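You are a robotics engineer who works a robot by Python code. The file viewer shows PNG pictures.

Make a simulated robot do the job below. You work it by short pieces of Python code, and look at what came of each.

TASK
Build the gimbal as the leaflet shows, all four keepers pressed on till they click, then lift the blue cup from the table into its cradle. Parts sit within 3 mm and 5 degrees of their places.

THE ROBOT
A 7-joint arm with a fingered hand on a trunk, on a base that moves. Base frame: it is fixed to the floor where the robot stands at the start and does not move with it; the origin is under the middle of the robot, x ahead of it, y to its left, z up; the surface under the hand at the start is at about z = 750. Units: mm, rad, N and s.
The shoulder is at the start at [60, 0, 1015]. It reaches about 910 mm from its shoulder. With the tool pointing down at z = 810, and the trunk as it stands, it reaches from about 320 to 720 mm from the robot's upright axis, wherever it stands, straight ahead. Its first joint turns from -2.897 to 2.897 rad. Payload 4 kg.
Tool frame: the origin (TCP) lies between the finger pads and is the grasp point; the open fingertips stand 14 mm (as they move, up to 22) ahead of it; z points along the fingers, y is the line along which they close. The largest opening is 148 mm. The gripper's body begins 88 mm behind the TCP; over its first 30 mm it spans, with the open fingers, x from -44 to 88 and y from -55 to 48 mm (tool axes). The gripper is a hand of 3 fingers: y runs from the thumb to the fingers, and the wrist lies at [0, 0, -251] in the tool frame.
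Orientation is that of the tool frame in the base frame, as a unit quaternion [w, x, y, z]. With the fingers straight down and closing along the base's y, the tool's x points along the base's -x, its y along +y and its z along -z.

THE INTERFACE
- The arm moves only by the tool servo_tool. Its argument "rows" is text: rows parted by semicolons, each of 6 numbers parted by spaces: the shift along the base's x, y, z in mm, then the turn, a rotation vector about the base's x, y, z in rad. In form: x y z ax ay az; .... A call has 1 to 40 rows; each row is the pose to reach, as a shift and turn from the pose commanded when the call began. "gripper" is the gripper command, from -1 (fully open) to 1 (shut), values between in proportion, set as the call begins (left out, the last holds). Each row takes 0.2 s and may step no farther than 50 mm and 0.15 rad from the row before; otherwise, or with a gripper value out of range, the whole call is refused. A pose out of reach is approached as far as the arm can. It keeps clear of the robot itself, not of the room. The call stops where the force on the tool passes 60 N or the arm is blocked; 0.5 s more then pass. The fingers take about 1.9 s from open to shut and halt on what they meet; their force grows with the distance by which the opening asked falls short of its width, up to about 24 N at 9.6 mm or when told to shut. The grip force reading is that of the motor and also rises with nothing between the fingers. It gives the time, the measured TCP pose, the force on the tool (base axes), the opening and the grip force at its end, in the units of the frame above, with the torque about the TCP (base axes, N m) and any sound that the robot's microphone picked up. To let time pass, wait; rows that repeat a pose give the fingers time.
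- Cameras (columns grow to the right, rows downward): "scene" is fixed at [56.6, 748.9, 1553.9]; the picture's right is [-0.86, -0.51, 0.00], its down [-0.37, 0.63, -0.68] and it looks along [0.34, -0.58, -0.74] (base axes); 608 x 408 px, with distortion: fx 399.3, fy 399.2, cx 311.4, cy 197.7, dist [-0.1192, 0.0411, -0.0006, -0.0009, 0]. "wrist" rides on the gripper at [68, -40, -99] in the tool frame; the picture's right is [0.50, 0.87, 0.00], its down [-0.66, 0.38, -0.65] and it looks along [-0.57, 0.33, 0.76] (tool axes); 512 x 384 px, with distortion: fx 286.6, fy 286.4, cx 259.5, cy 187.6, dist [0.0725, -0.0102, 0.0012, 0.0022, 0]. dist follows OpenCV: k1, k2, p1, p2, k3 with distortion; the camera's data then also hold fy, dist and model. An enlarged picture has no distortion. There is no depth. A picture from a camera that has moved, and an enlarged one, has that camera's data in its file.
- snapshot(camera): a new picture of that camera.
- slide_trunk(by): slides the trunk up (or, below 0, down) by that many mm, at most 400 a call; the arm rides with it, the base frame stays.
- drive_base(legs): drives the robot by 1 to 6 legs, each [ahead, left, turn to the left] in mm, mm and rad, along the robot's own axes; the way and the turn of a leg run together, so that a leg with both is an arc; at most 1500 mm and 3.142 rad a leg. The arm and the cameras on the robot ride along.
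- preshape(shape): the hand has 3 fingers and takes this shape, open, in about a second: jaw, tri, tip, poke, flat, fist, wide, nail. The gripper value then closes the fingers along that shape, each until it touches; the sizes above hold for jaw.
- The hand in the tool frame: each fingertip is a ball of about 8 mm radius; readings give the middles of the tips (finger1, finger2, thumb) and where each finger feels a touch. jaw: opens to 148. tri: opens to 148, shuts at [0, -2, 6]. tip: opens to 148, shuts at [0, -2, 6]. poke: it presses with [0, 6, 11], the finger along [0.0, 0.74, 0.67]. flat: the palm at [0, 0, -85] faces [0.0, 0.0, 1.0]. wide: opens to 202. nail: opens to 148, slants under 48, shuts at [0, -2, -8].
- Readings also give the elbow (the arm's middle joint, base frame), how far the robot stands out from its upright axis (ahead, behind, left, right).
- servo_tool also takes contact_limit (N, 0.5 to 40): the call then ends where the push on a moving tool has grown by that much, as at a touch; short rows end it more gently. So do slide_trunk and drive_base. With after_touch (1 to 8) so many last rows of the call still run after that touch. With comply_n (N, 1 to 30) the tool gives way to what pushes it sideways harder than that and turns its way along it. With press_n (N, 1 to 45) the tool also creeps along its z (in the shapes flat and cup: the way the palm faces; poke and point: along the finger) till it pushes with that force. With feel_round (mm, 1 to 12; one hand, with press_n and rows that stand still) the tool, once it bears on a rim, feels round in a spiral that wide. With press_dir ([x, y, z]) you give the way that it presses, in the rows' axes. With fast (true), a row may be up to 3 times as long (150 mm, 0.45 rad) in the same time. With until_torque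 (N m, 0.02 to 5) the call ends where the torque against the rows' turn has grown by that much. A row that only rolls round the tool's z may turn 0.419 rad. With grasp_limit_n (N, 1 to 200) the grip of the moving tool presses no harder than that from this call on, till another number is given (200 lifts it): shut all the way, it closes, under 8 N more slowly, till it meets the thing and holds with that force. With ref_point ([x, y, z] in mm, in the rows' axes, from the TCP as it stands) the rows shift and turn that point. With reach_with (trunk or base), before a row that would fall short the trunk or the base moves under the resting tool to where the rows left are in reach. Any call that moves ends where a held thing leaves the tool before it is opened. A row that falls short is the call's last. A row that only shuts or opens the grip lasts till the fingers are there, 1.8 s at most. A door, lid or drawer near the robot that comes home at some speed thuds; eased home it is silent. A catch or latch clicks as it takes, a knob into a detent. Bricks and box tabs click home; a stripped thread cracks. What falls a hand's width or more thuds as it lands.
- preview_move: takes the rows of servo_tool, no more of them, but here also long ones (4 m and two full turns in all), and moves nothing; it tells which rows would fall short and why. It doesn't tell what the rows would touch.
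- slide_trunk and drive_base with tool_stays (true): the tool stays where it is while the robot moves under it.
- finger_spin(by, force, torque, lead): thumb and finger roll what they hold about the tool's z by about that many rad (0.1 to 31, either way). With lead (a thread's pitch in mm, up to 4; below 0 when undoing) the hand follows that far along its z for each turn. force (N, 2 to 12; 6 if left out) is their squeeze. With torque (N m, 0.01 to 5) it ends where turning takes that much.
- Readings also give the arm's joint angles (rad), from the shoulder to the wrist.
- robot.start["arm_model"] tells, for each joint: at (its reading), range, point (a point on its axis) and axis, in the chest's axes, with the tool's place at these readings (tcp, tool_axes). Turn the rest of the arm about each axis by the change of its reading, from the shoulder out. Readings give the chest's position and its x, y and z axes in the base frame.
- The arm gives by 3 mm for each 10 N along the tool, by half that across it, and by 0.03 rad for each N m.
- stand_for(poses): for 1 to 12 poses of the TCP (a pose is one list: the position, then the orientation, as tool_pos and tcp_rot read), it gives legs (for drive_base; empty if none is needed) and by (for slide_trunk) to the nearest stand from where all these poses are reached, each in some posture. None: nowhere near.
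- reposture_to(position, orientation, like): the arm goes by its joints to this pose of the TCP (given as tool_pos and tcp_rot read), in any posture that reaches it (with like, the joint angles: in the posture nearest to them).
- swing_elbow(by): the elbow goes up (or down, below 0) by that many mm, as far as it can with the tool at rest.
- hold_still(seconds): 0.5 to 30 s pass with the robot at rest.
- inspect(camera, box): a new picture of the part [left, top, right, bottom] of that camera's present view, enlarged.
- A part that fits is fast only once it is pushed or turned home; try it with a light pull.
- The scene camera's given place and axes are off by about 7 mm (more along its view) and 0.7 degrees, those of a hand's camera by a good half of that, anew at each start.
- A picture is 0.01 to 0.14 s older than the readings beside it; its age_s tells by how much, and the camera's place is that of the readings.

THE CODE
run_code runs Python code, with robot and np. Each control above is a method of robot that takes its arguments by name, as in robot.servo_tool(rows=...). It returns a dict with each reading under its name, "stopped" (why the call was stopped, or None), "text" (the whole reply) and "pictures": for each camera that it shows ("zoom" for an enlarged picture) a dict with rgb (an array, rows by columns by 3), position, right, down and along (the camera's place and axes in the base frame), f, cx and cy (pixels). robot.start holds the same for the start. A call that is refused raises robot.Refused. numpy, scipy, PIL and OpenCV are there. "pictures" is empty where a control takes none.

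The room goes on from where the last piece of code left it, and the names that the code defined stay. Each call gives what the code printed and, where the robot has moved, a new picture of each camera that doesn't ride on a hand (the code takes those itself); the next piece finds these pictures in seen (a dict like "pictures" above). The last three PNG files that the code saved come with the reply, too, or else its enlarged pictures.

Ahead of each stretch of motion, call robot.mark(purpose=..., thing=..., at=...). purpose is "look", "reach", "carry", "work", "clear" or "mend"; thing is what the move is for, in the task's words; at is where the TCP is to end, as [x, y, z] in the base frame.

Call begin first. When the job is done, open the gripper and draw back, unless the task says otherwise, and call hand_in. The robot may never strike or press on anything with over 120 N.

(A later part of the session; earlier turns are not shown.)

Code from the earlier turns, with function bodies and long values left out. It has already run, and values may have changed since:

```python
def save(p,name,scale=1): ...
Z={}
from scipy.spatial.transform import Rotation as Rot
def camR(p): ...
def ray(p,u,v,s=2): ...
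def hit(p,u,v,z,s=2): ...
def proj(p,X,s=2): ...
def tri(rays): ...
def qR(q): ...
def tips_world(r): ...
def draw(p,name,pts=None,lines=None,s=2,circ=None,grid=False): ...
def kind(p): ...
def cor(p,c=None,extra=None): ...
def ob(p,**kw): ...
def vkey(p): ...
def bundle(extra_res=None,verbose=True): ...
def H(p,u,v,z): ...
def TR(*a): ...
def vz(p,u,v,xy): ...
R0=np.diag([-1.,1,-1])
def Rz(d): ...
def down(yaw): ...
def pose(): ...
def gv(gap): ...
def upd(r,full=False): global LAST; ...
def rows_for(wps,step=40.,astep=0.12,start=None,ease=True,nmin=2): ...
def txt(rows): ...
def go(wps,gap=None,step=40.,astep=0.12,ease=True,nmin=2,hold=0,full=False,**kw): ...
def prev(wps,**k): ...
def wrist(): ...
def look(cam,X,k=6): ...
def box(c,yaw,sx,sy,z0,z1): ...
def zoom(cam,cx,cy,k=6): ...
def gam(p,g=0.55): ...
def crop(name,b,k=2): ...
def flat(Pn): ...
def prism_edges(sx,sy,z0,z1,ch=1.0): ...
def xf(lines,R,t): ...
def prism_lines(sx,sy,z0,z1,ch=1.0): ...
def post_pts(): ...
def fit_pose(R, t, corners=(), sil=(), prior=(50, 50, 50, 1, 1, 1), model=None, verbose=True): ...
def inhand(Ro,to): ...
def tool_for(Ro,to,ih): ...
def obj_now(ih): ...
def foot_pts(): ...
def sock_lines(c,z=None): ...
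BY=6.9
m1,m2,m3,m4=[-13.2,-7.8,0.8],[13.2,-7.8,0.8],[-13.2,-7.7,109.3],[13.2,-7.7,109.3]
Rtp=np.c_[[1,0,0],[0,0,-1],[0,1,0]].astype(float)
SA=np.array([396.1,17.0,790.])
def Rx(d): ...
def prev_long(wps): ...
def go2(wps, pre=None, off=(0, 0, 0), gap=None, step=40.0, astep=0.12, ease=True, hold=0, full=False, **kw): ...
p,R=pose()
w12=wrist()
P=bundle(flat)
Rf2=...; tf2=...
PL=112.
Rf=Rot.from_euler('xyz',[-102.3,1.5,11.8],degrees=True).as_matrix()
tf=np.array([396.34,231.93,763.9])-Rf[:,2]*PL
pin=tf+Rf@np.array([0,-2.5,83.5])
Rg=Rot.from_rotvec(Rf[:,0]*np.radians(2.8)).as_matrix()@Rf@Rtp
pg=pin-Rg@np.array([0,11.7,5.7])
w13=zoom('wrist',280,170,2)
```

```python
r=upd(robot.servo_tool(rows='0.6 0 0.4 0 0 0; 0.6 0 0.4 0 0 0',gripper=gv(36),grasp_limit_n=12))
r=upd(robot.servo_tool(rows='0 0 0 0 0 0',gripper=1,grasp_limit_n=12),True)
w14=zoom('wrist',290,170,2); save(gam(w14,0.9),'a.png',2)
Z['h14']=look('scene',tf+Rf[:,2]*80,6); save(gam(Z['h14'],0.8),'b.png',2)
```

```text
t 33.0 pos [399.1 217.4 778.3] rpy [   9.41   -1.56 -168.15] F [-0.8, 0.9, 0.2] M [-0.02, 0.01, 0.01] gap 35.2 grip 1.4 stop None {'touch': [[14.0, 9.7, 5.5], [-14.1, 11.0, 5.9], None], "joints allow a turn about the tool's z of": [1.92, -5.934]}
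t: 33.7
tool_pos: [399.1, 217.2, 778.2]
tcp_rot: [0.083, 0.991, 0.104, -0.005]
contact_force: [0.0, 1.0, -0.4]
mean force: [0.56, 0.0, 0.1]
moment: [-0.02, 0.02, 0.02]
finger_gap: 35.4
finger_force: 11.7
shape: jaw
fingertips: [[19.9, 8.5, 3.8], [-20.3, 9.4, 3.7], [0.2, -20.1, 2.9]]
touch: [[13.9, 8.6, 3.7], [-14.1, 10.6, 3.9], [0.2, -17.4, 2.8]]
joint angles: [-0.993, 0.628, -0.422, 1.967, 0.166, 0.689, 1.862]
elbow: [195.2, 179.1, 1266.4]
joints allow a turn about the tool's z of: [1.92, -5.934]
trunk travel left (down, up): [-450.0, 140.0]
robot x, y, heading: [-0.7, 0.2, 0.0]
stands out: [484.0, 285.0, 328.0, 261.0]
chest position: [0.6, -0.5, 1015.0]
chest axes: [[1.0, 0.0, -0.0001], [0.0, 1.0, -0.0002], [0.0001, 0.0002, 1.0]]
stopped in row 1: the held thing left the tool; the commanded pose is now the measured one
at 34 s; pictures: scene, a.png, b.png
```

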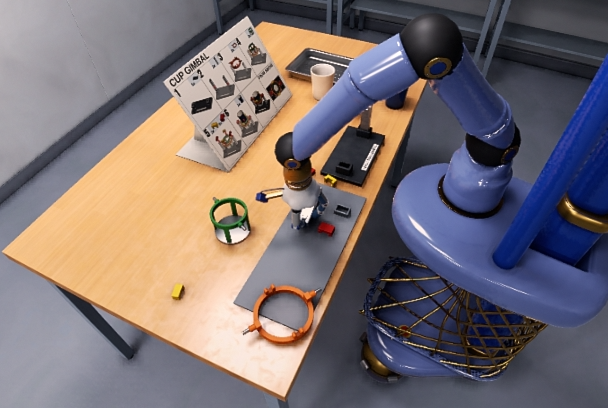

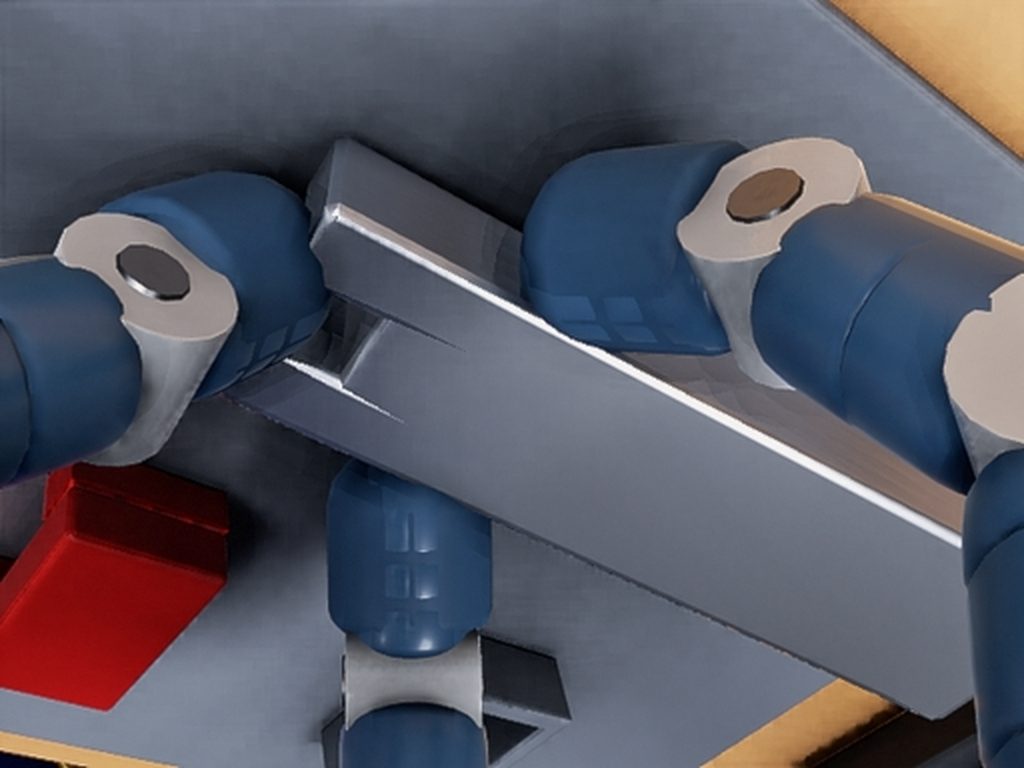

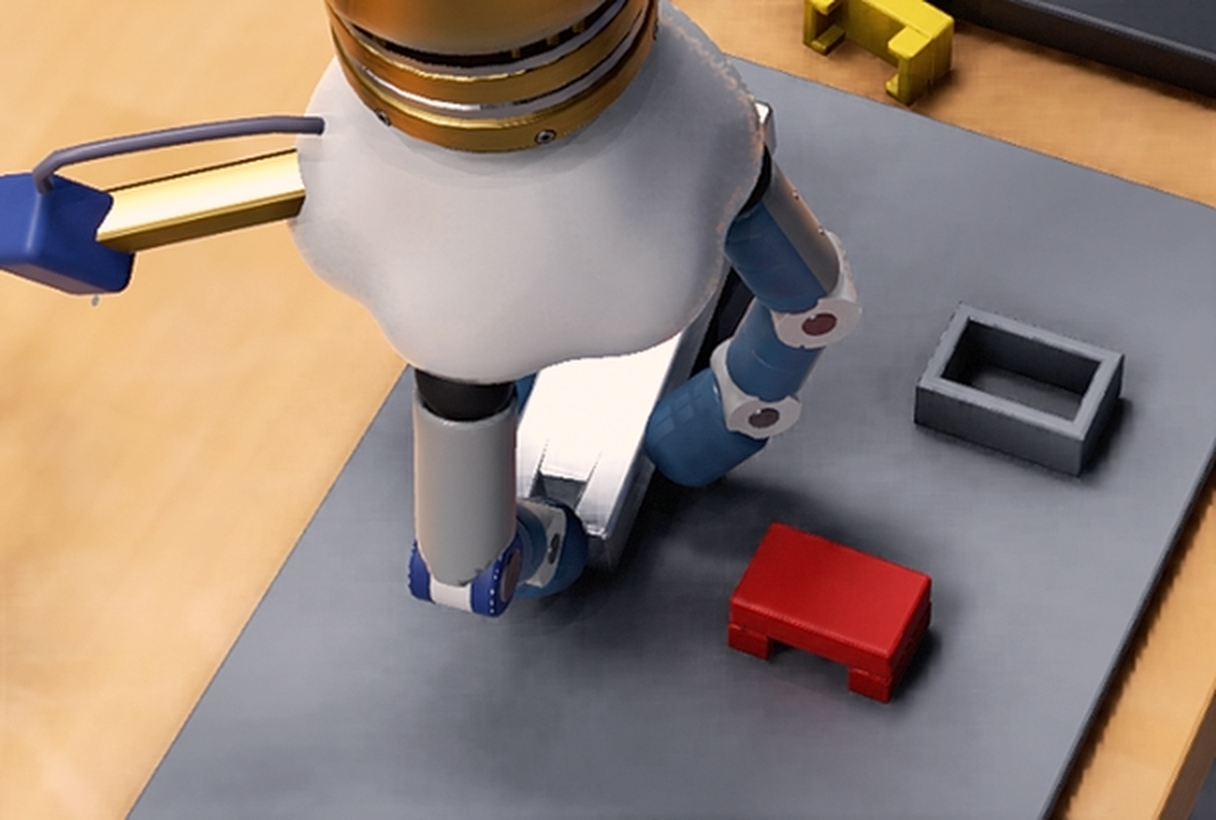

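```python
p,R=pose()
robot.mark(purpose='mend',thing='fallen post',at=[395.,24.,858.])
r=go2([(p+[0,0,20],None)],pre=2,step=5,full=True)
w15=zoom('wrist',290,170,2); save(gam(w15,0.9),'a.png',2)
Z['h15']=look('scene',tf+Rf[:,2]*80+[0,0,20],6); save(gam(Z['h15'],0.8),'b.png',2)
```

```text
t: 35.6
tool_pos: [401.2, 217.0, 797.8]
tcp_rot: [0.082, 0.991, 0.104, -0.005]
contact_force: [-0.2, 1.4, -0.9]
moment: [0.06, 0.01, 0.02]
finger_gap: 33.0
finger_force: 12.0
shape: jaw
fingertips: [[19.7, 10.4, 5.3], [-19.0, 10.9, 4.7], [-0.1, -18.9, 2.3]]
touch: [[13.2, 10.5, 4.8], [-13.3, 10.7, 5.5], [0.2, -15.0, 3.5]]
joint angles: [-1.007, 0.585, -0.44, 1.963, 0.148, 0.737, 1.869]
elbow: [184.6, 171.4, 1275.1]
joints allow a turn about the tool's z of: [1.92, -5.934]
trunk travel left (down, up): [-450.0, 140.0]
robot x, y, heading: [-0.7, 0.2, 0.0]
stands out: [484.0, 285.0, 328.0, 261.0]
chest position: [0.6, -0.5, 1015.0]
chest axes: [[1.0, 0.0, -0.0001], [0.0, 1.0, -0.0002], [0.0001, 0.0002, 1.0]]
at 36 s; pictures: scene, a.png, b.png
```

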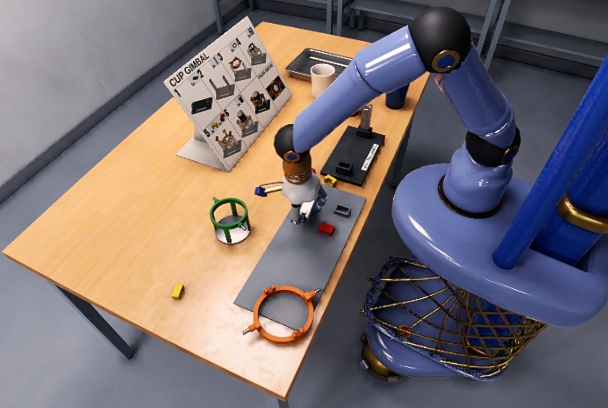

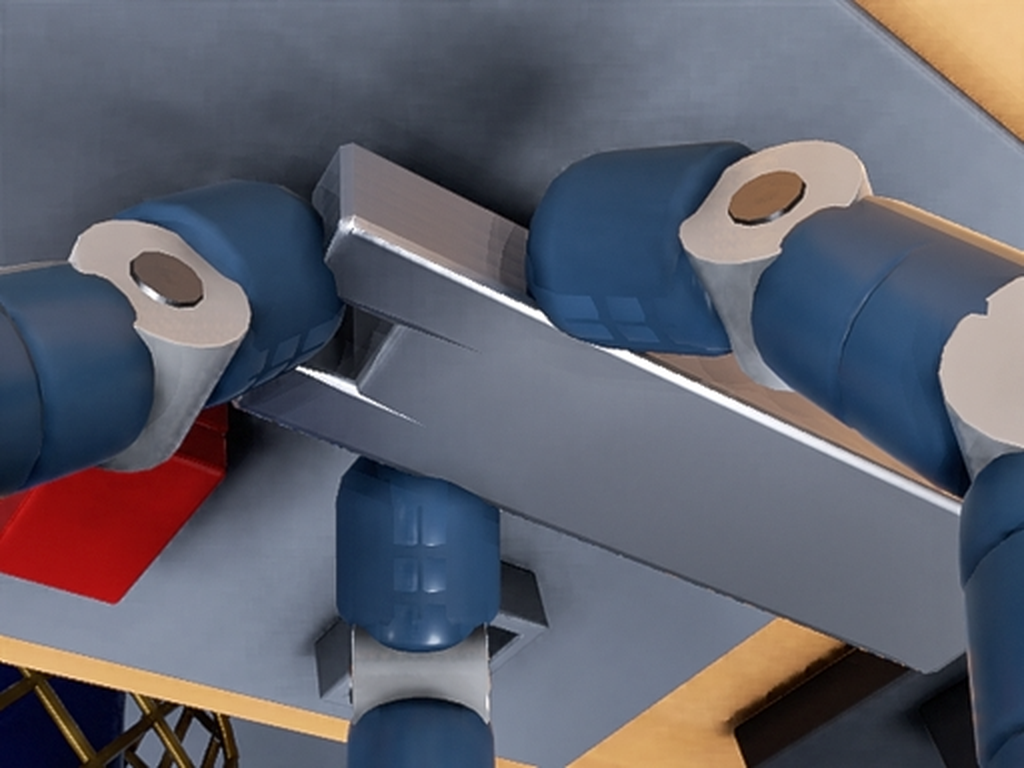

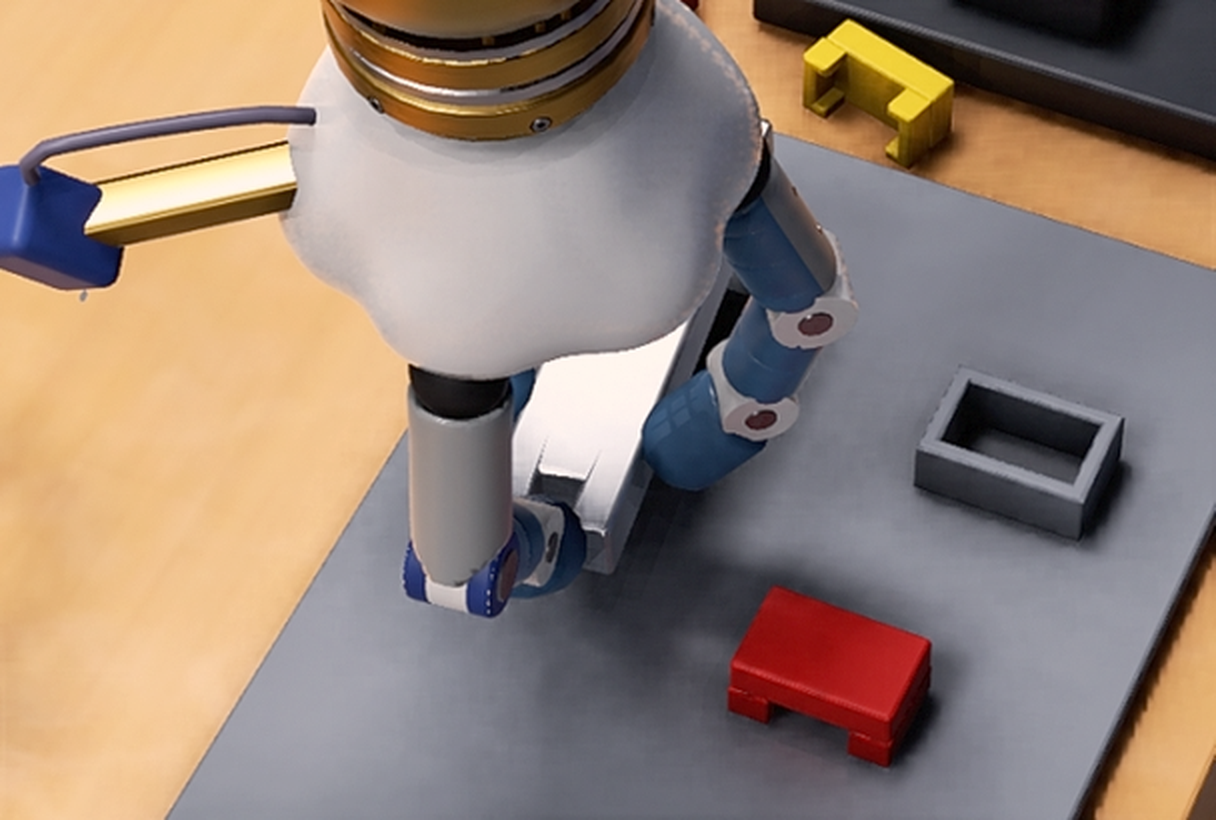

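```python
w15b=zoom('wrist',290,170,2); print('change',np.abs(w15b['rgb'].astype(int)-w15['rgb']).mean())
m1,m2,m3,m4=[-13.2,-7.8,0.8],[13.2,-7.8,0.8],[-13.2,-7.7,111.3],[13.2,-7.7,111.3]
W,S=w15,Z['h15']
Rp,tp=fit_pose(Rf,tf+[0,0,15],corners=[(W,m1,928,671),(W,m3,236,401),(W,m4,349,222),(W,[13.2,7.3,111.3],347,145),(W,[5,-7.7,100],399,328),(W,[-5,-7.7,100],358,392),(S,[-13.2,7.3,111.3],610,572),(S,m3,604,538),(S,[-13.3,-7.3,0.8],768,123)],
  sil=[(W,520,519),(W,800,625),(W,440,185),(W,525,228),(S,645,500),(S,716,290)])
IH=inhand(Rp,tp); print(IH[1],Rot.from_matrix(IH[0]@Rtp).as_euler('xyz',degrees=True))
draw(cor(gam(W,0.9)),'a.png',lines=xf(prism_lines(28,16,0,PL),Rp,tp))
def RT(yaw,pitch): return Rz(yaw)@Rx(-pitch)@R0
pe,Re=tool_for(Rz(BY+180),SA+[0,60,28],IH); print(pe,Re)
wps=[(np.array([402,214,835.]),RT(-160,8)),(np.array([400,200,875.]),RT(-125,32)),(np.array([395,170,900.]),RT(-80,42)),(np.array([392,130,912.]),RT(-35,58)),(pe,Re)]
rows=rows_for(wps,step=25,astep=0.125); print(len(rows)); print(robot.preview_move(rows=txt(rows))['text'])
for w in wps: print(w[0]+w[1]@IH[1], 'wrist',w[0]-251*w[1][:,2])
```

```text
change 0.9097612169053819
res [ 0.56  1.28 -1.79  0.59 -1.45  0.64 -0.48 -0.28  1.81 -0.37 -0.24 -0.67  0.15 -0.87  1.49 -3.09  1.91 -0.12 -1.93 -0.23  0.07 -0.19 -1.89  6.12] 
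sd [0.35 0.3  0.52 0.31 1.08 0.33] 
t [421.18 125.2  798.44] rpy [-96.26  -0.5   12.19]
[ 0.67 92.82 14.53] [3.04 2.07 0.  ]
[395.1   86.56 911.46] [[-0.99 -0.01  0.16]
 [-0.16  0.05 -0.99]
 [-0.   -1.   -0.05]]
31
every row is in reach
fingertips at the last pose, as now bent (base frame): [[376.0, 80.0, 903.0], [414.0, 86.0, 902.0], [395.0, 83.0, 932.0]]
[433.38 129.76 807.69] wrist [ 413.95  181.17 1083.56]
[458.56 159.82 813.49] wrist [ 508.96  123.71 1087.86]
[453.24 180.95 827.09] wrist [ 560.4   199.16 1086.53]
[412.59 160.58 825.58] wrist [ 514.09  304.36 1045.01]
[396.1  77.  818. ] wrist [355.99 334.13 924.75]
at 36 s; pictures: scene, a.png
```

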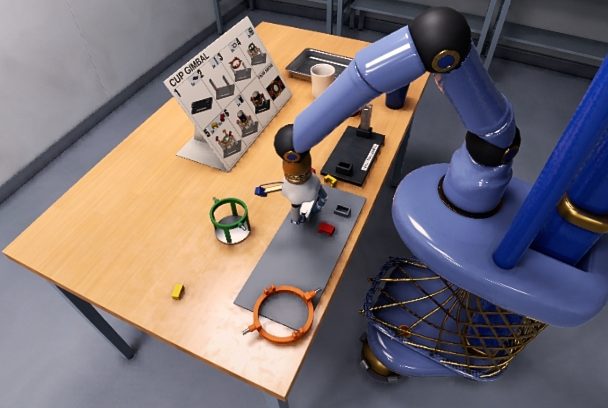

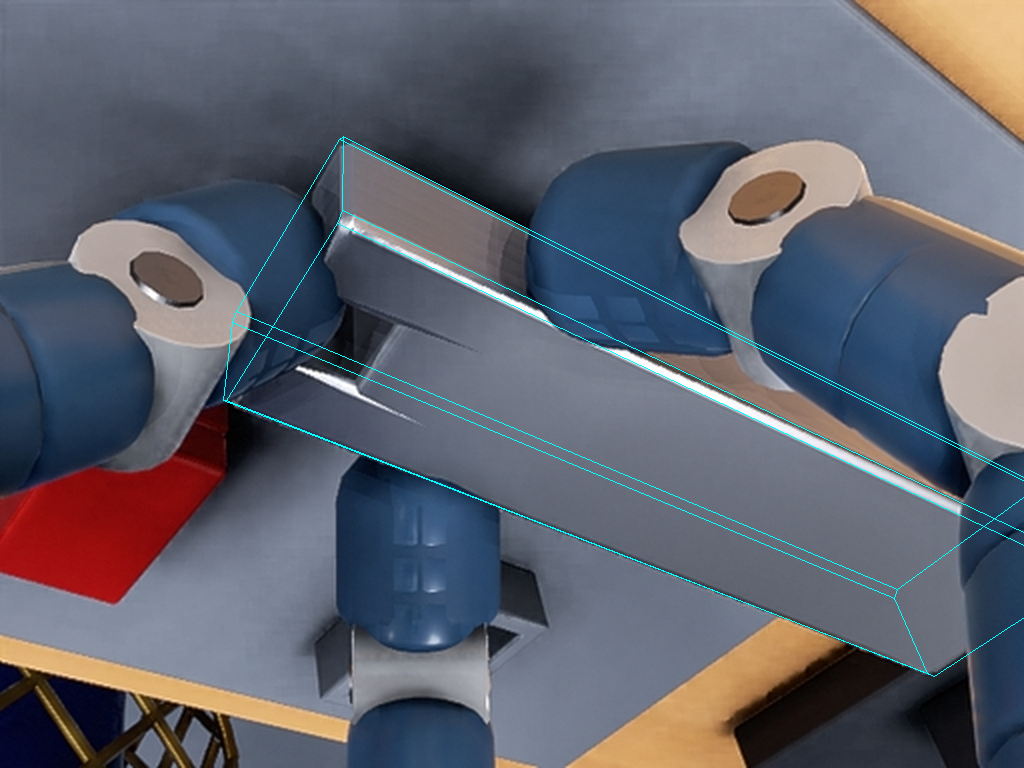

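```python
pe,Re=tool_for(Rz(BY+180),SA+[0,0,15],IH)
wps=[(np.array([402,214,835.]),RT(-160,8)),(np.array([400,195,878.]),RT(-125,32)),(np.array([395,150,902.]),RT(-80,42)),(np.array([392,90,914.]),RT(-35,58)),(pe+[0,12,10],RT(0,82)),(pe,Re)]
rows=rows_for(wps,step=25,astep=0.125); print(len(rows)); print(robot.preview_move(rows=txt(rows))['text'])
p0,R0_=pose()
print(np.array([p0+r[:3]+Rot.from_rotvec(r[3:]).as_matrix()@R0_@IH[1] for r in rows])[::3])
r=upd(robot.servo_tool(rows=txt(rows)),True)
Rq,tq=obj_now(IH)
w16=zoom('wrist',300,170,1.8); draw(cor(gam(w16,0.8)),'a.png',lines=xf(prism_lines(28,16,0,PL)[:2],Rq,tq)+sock_lines(SA)[:1])
Z['h16']=look('scene',tq+[0,0,40],6); draw(cor(gam(Z['h16'],0.7)),'b.png',lines=xf(prism_lines(28,16,0,PL)[:2],Rq,tq)+sock_lines(SA)[:1])
```

```text
31
every row is in reach
fingertips at the last pose, as now bent (base frame): [[376.0, 20.0, 890.0], [414.0, 26.0, 889.0], [395.0, 23.0, 919.0]]
[[423.47 125.49 800.79]
 [437.64 131.74 809.77]
 [453.24 143.55 815.47]
 [460.06 156.61 818.39]
 [460.86 160.91 825.28]
 [452.62 160.57 829.1 ]
 [436.2  146.96 829.59]
 [416.52 125.43 828.32]
 [402.92  88.58 821.78]
 [395.48  45.29 815.55]
 [396.1   17.   805.  ]]
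t: 42.3
tool_pos: [394.5, 27.7, 899.9]
tcp_rot: [0.056, -0.057, 0.725, -0.684]
contact_force: [0.5, -1.0, -0.7]
moment: [0.01, 0.02, -0.03]
finger_gap: 32.1
finger_force: 12.4
shape: jaw
fingertips: [[19.1, 11.4, 4.4], [-19.1, 10.8, 3.8], [-0.6, -18.5, 4.1]]
touch: [[14.4, 10.7, 4.8], [-14.4, 10.7, 4.4], [0.6, -14.7, 3.9]]
joint angles: [-0.686, 0.841, 0.075, 2.011, -1.012, 1.719, -0.213]
elbow: [271.0, 173.0, 1214.3]
joints allow a turn about the tool's z of: [4.712, -2.793]
trunk travel left (down, up): [-450.0, 140.0]
robot x, y, heading: [-0.7, 0.2, 0.0]
stands out: [449.0, 285.0, 328.0, 261.0]
chest position: [0.7, -0.6, 1015.0]
chest axes: [[1.0, 0.0, -0.0002], [0.0, 1.0, -0.0001], [0.0002, 0.0001, 1.0]]
at 42 s; pictures: scene, a.png, b.png
```

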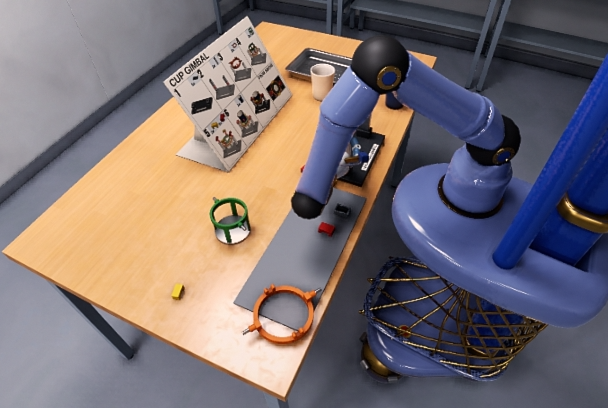

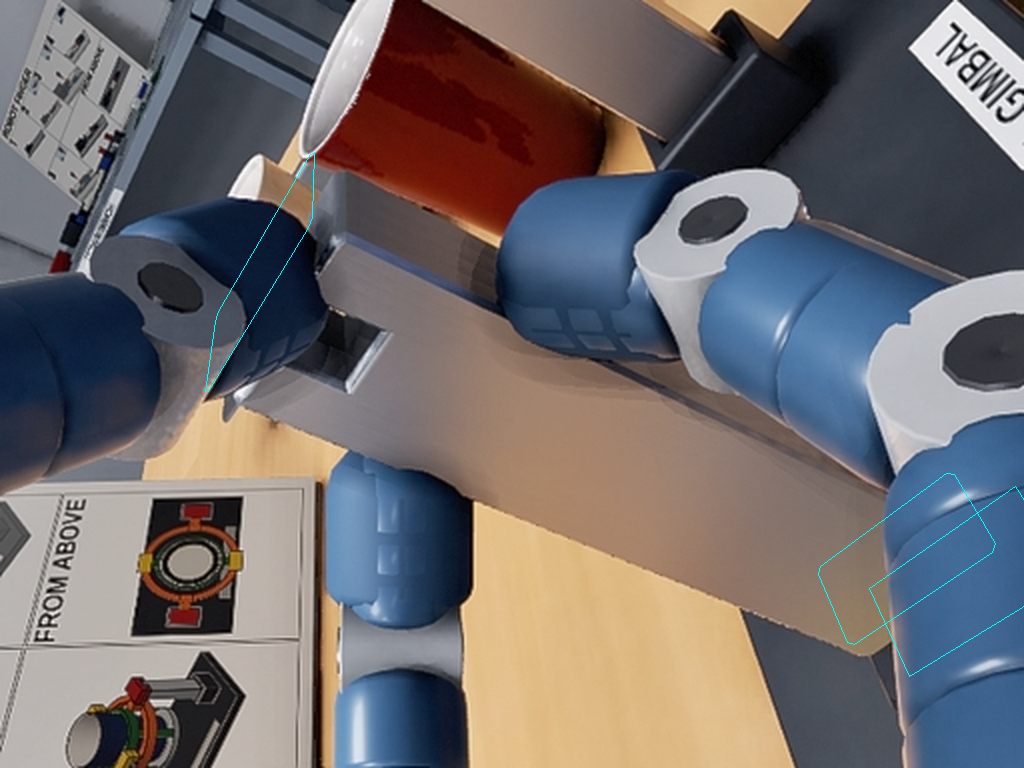

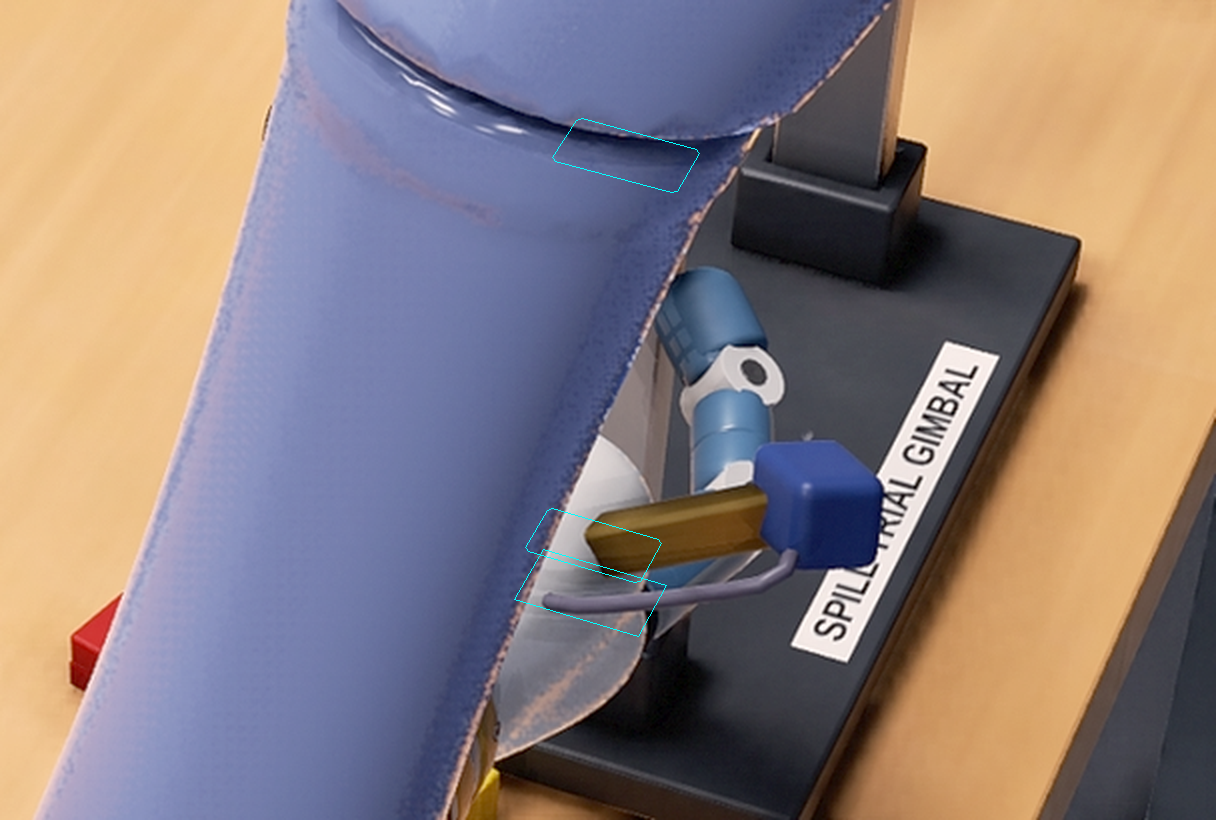

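```python
Z['w16a']=zoom('wrist',245,152,5); save(gam(Z['w16a'],0.8),'a.png',2)
Z['w16b']=zoom('wrist',385,235,5); save(gam(Z['w16b'],0.6),'b.png',2)
Z['w16c']=zoom('wrist',180,275,4); save(Z['w16c'],'c.png',2)
```

```text
at 42 s; pictures: a.png, b.png, c.png
```

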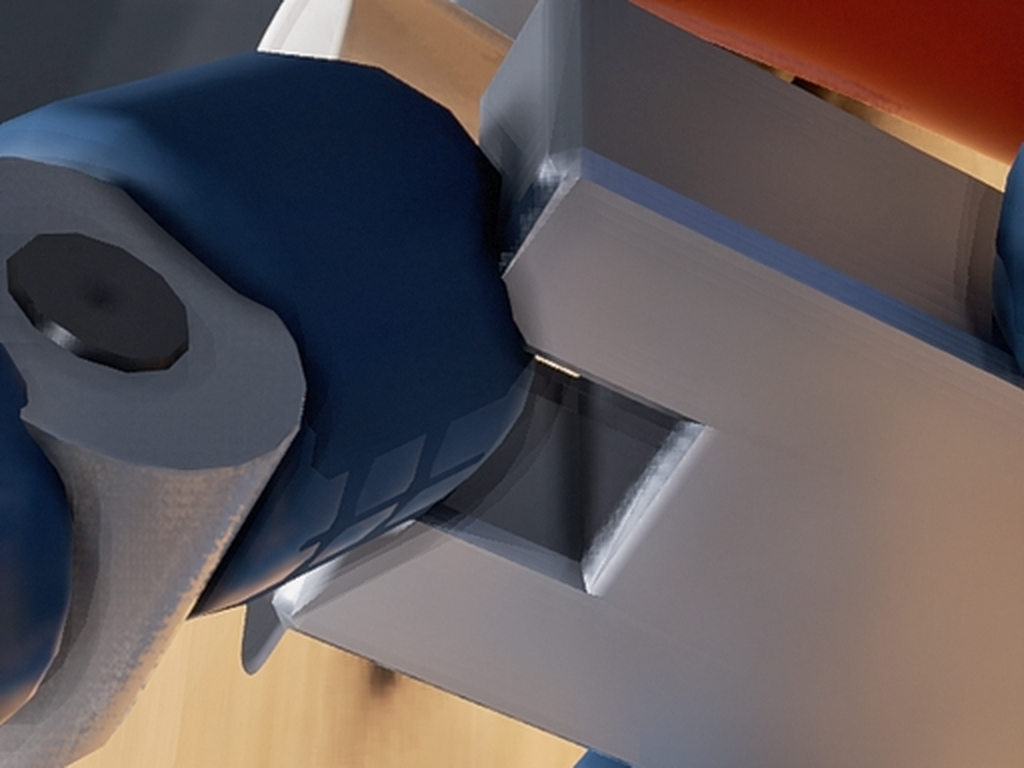

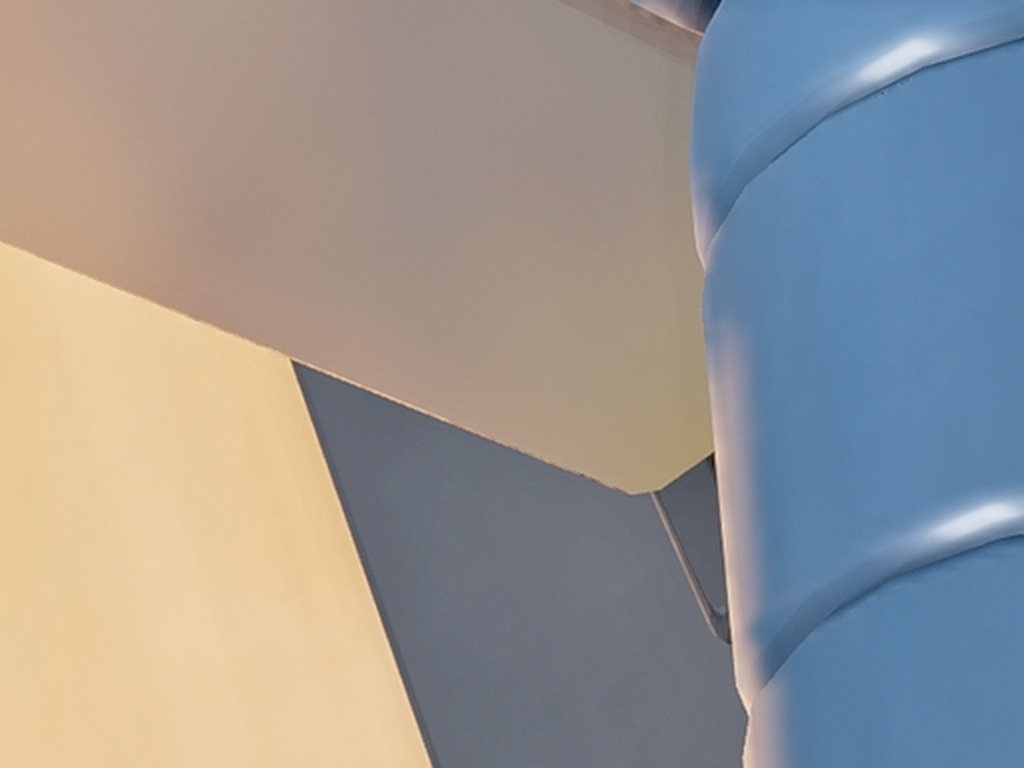

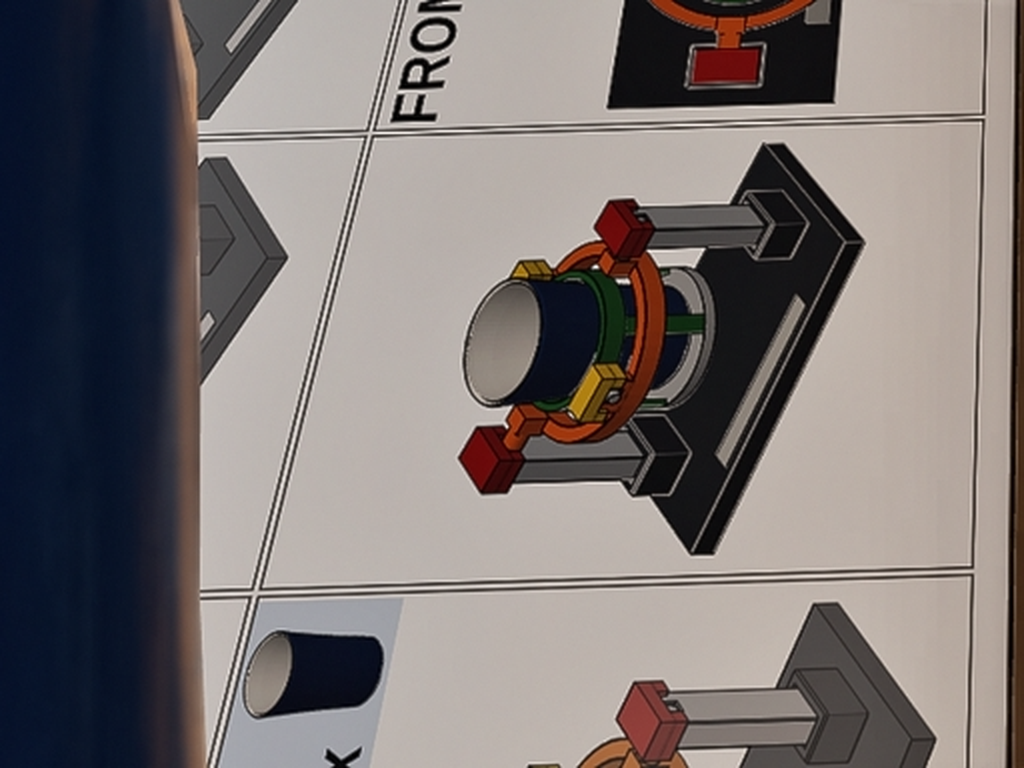

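```python
Wa,Wb,S=Z['w16a'],Z['w16b'],Z['h16']
Rp,tp=fit_pose(Rq,tq-[0,0,3],corners=[(Wa,[12.8,-8,110.8],579,177),(Wa,[-12.8,-8,110.8],293,622),(Wb,[-13,-7.8,0.5],645,492),(w16,[13.4,7.3,111.2],343,172)],
  sil=[(Wa,400,672),(Wa,580,750),(Wa,680,25),(Wa,990,185),(Wb,0,241),(Wb,290,360),(Wb,600,483),(S,672,380),(S,665,470)],prior=(3,3,5,.04,.04,.04))
print('pred',tq,Rot.from_matrix(Rq).as_euler('xyz',degrees=True))
IHn=inhand(Rp,tp); print(IHn[1],Rot.from_matrix(IHn[0]@Rtp).as_euler('xyz',degrees=True),'post centre at fingers',IHn[1]+IHn[0][:,2]*85)
draw(cor(gam(Wa,0.8)),'a.png',lines=xf(prism_lines(28,16,0,PL),Rp,tp))
draw(cor(gam(Wb,0.6)),'b.png',lines=xf(prism_lines(28,16,0,PL),Rp,tp)+sock_lines(SA))
draw(cor(gam(S,0.6)),'c.png',lines=xf(prism_lines(28,16,0,PL),Rp,tp)+sock_lines(SA))
print(H(Wb,722,640,789.3),SA+Rz(BY)@[20,14,0], P['sA2'],P['sA3'],P['sB2'],P['sB3'])
```

```text
res [-0.53  0.06  0.97  0.45 -0.58  1.17 -0.72 -0.41  1.03 -2.46  0.08 -0.3   0.4  -0.95  0.08 -1.42  0.36] 
sd [0.19 0.2  0.15 0.16 0.12 0.42] 
t [396.24  19.56 803.15] rpy [  -0.79    0.43 -170.06]
pred [395.59  18.62 806.39] [  -0.29    0.07 -172.91]
[-0.11 96.11 13.9 ] [ 2.53 -0.79  0.2 ] post centre at fingers [ 0.23 11.2  10.15]
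[414.92  31.8  789.3 ] [414.27  33.3  790.  ] [382.19   6.48 790.25] [380.19  25.26 790.26] [ 403.92 -170.17  789.62] [ 401.32 -150.16  790.02]
at 42 s; pictures: a.png, b.png, c.png
```

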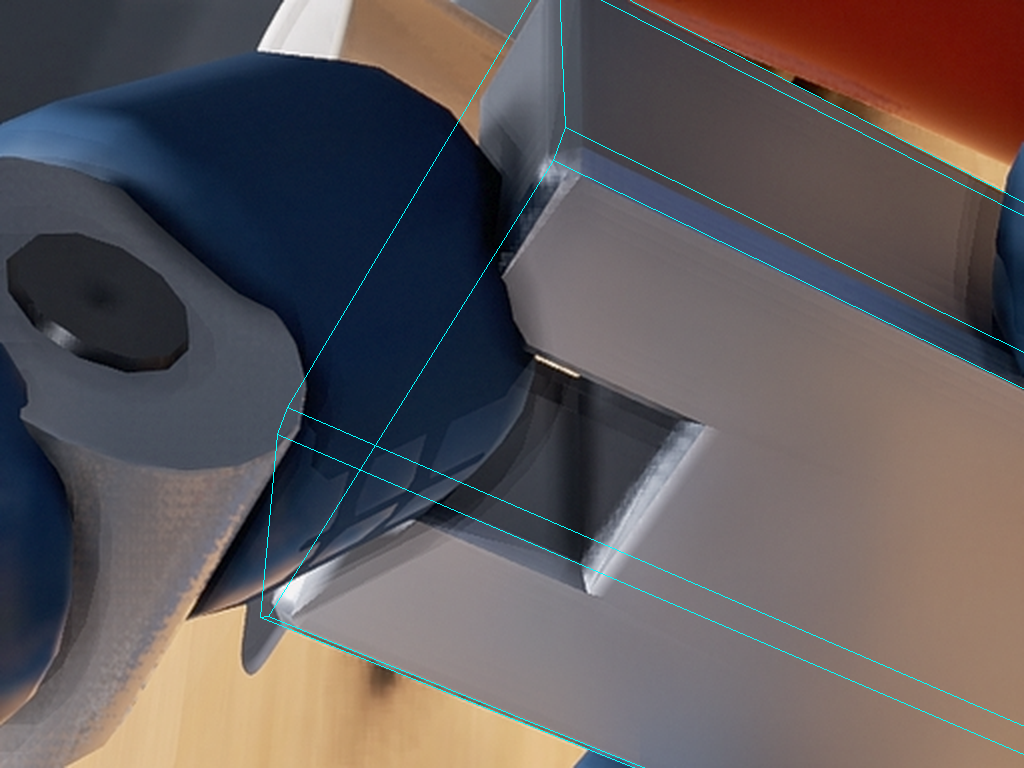

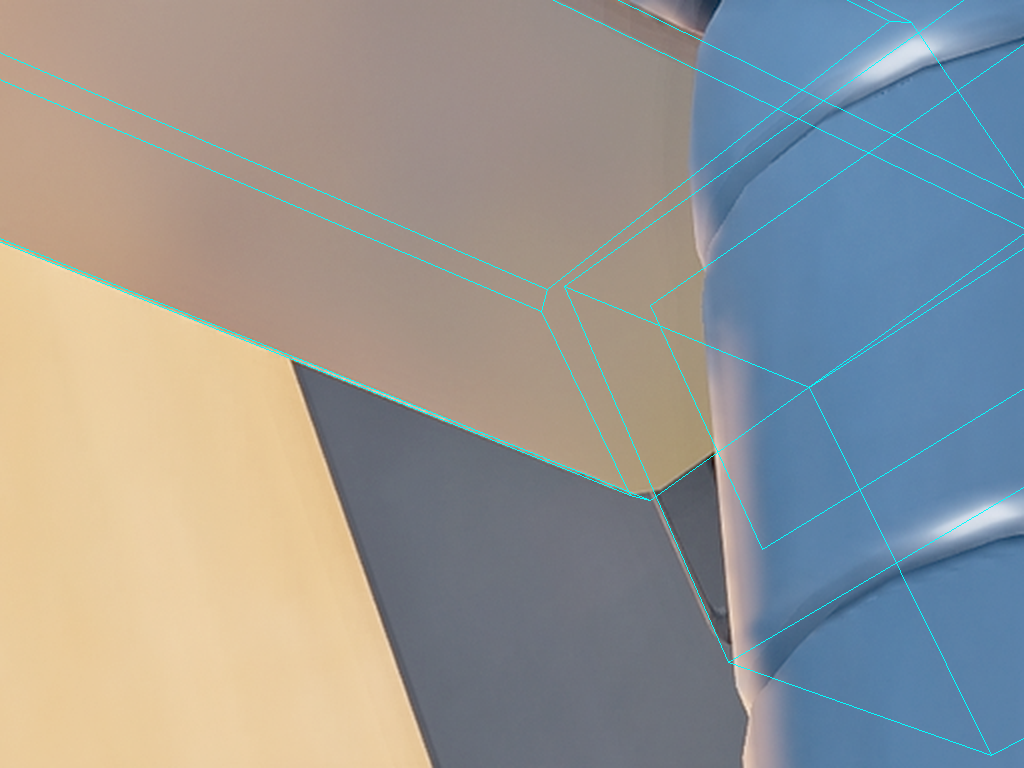

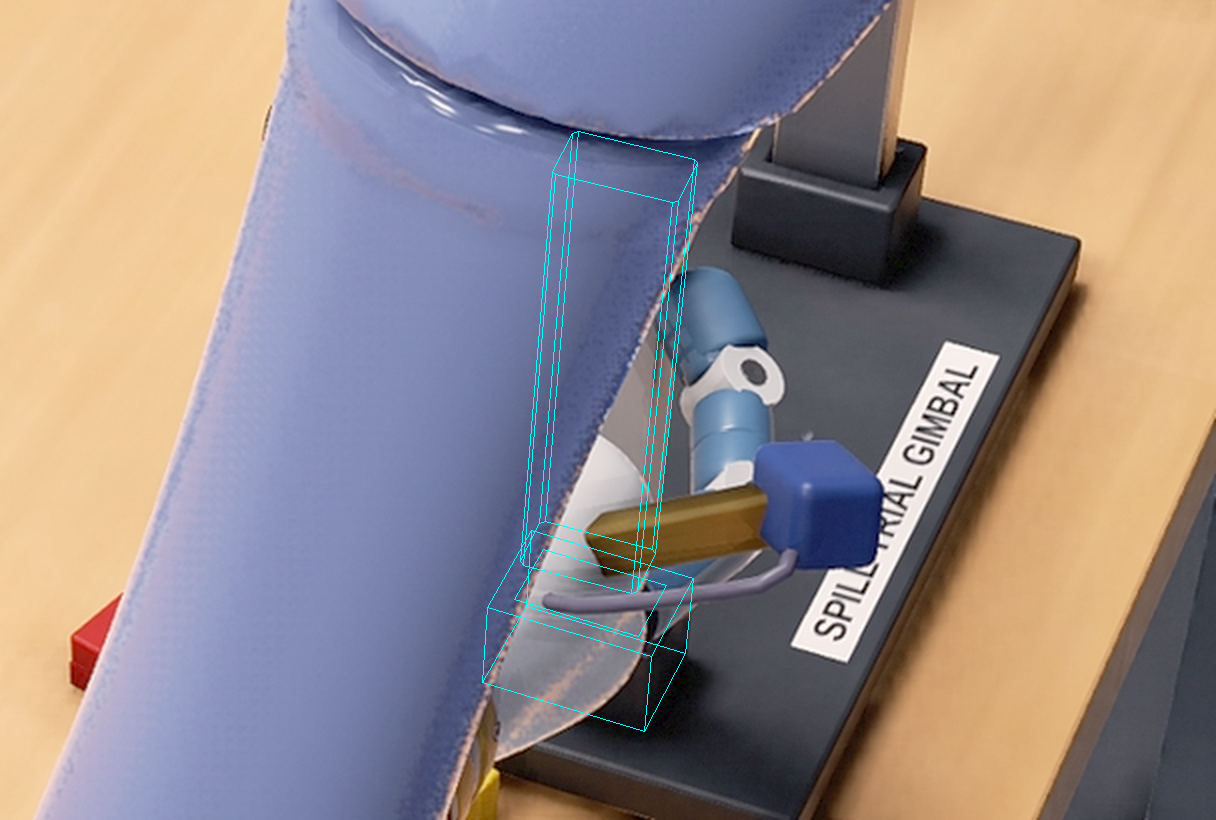

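```python
IH=IHn; SA=np.array([396.4,16.7,790.])
go([tool_for(Rz(BY+180),SA+[0,0,5],IH)],step=4)
print(obj_now(IH)[1],Rot.from_matrix(obj_now(IH)[0]).as_euler('xyz',degrees=True))
r=go([tool_for(Rz(BY+180),SA+[0,0,-30],IH)],step=4,ease=False,contact_limit=3.5,full=True)
Rq,tq=obj_now(IH); print(tq)
w17=zoom('wrist',320,190,1.8); draw(cor(gam(w17,0.7)),'a.png',lines=xf(prism_lines(28,16,0,PL)[:2],Rq,tq)+sock_lines(SA)[:1])
Z['h17']=look('scene',tq+[0,0,60],6); draw(cor(gam(Z['h17'],0.7)),'b.png',lines=xf(prism_lines(28,16,0,PL)[:2],Rq,tq)+sock_lines(SA)[:1])
```

```text
t 43.7 pos [396.1  26.7 891.9] rpy [-87.55   0.35   6.33] F [0.2, -0.8, -1.4] M [0.01, 0.0, 0.0] gap 31.5 grip 11.9 stop None {'touch': [[13.6, 12.1, 5.1], [-13.9, 11.1, 4.1], [0.9, -15.0, 4.3]], "joints allow a turn about the tool's z of": [4.712, -2.793]}
[396.7   16.93 795.28] [   0.07   -0.12 -172.89]
t: 44.8
tool_pos: [394.7, 26.3, 886.6]
tcp_rot: [0.036, -0.041, 0.721, -0.69]
contact_force: [1.2, -0.1, -0.8]
moment: [-0.01, -0.03, -0.01]
finger_gap: 32.9
finger_force: 11.2
shape: jaw
fingertips: [[18.9, 9.1, 4.5], [-19.1, 10.8, 3.8], [0.2, -19.7, 4.2]]
touch: [[13.8, 10.4, 3.9], [-13.4, 10.8, 3.6], [0.1, -16.0, 3.8]]
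joint angles: [-0.674, 0.894, 0.063, 1.96, -0.986, 1.73, -0.216]
elbow: [283.6, 178.7, 1200.3]
joints allow a turn about the tool's z of: [4.712, -2.793]
trunk travel left (down, up): [-450.0, 140.0]
robot x, y, heading: [-0.7, 0.2, 0.0]
stands out: [452.0, 285.0, 328.0, 261.0]
chest position: [0.6, -0.6, 1014.9]
chest axes: [[1.0, 0.0, -0.0001], [0.0, 1.0, -0.0001], [0.0001, 0.0001, 1.0]]
stopped in row 3: the force on the tool changed by as much as was asked; the commanded pose now lies on the row's line, as far along as the tool got
[395.41  16.68 789.97]
at 45 s; pictures: scene, a.png, b.png
```

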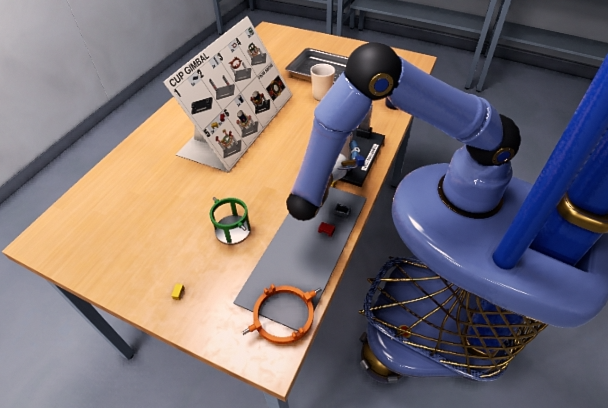

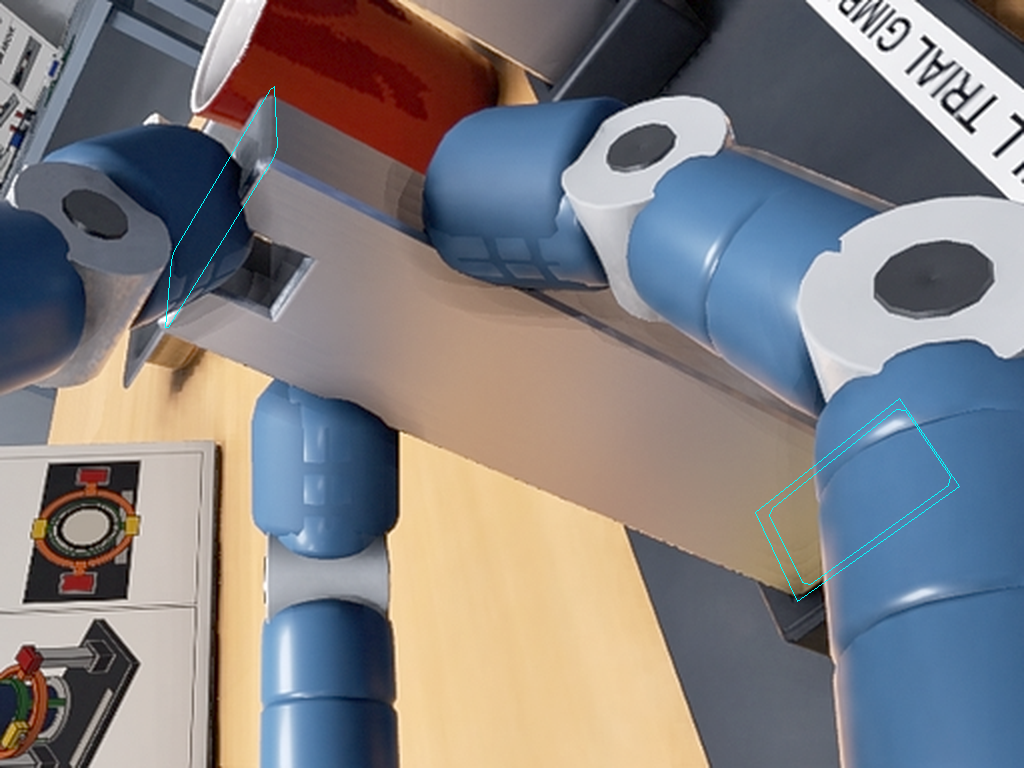

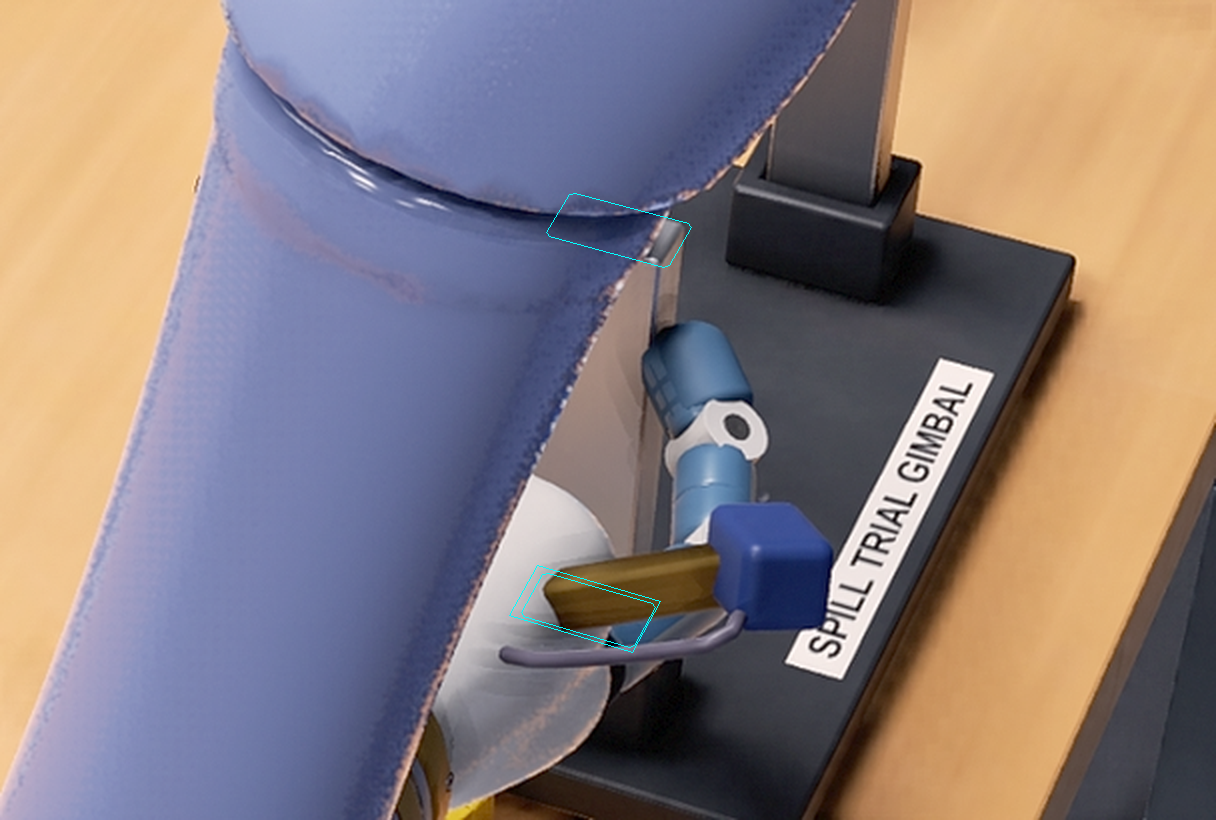

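```python
Z['w17a']=zoom('wrist',245,152,5); Z['w17b']=zoom('wrist',390,250,6)
draw(cor(gam(Z['w17a'],0.8)),'a.png',lines=xf(prism_lines(28,16,0,PL)[:2],Rq,tq))
draw(cor(gam(Z['w17b'],0.5)),'b.png',lines=xf(prism_lines(28,16,0,PL)[:1],Rq,tq)+sock_lines(SA)[:1])
save(gam(Z['w17b'],0.5),'c.png',2)
```

```text
at 45 s; pictures: a.png, b.png, c.png
```

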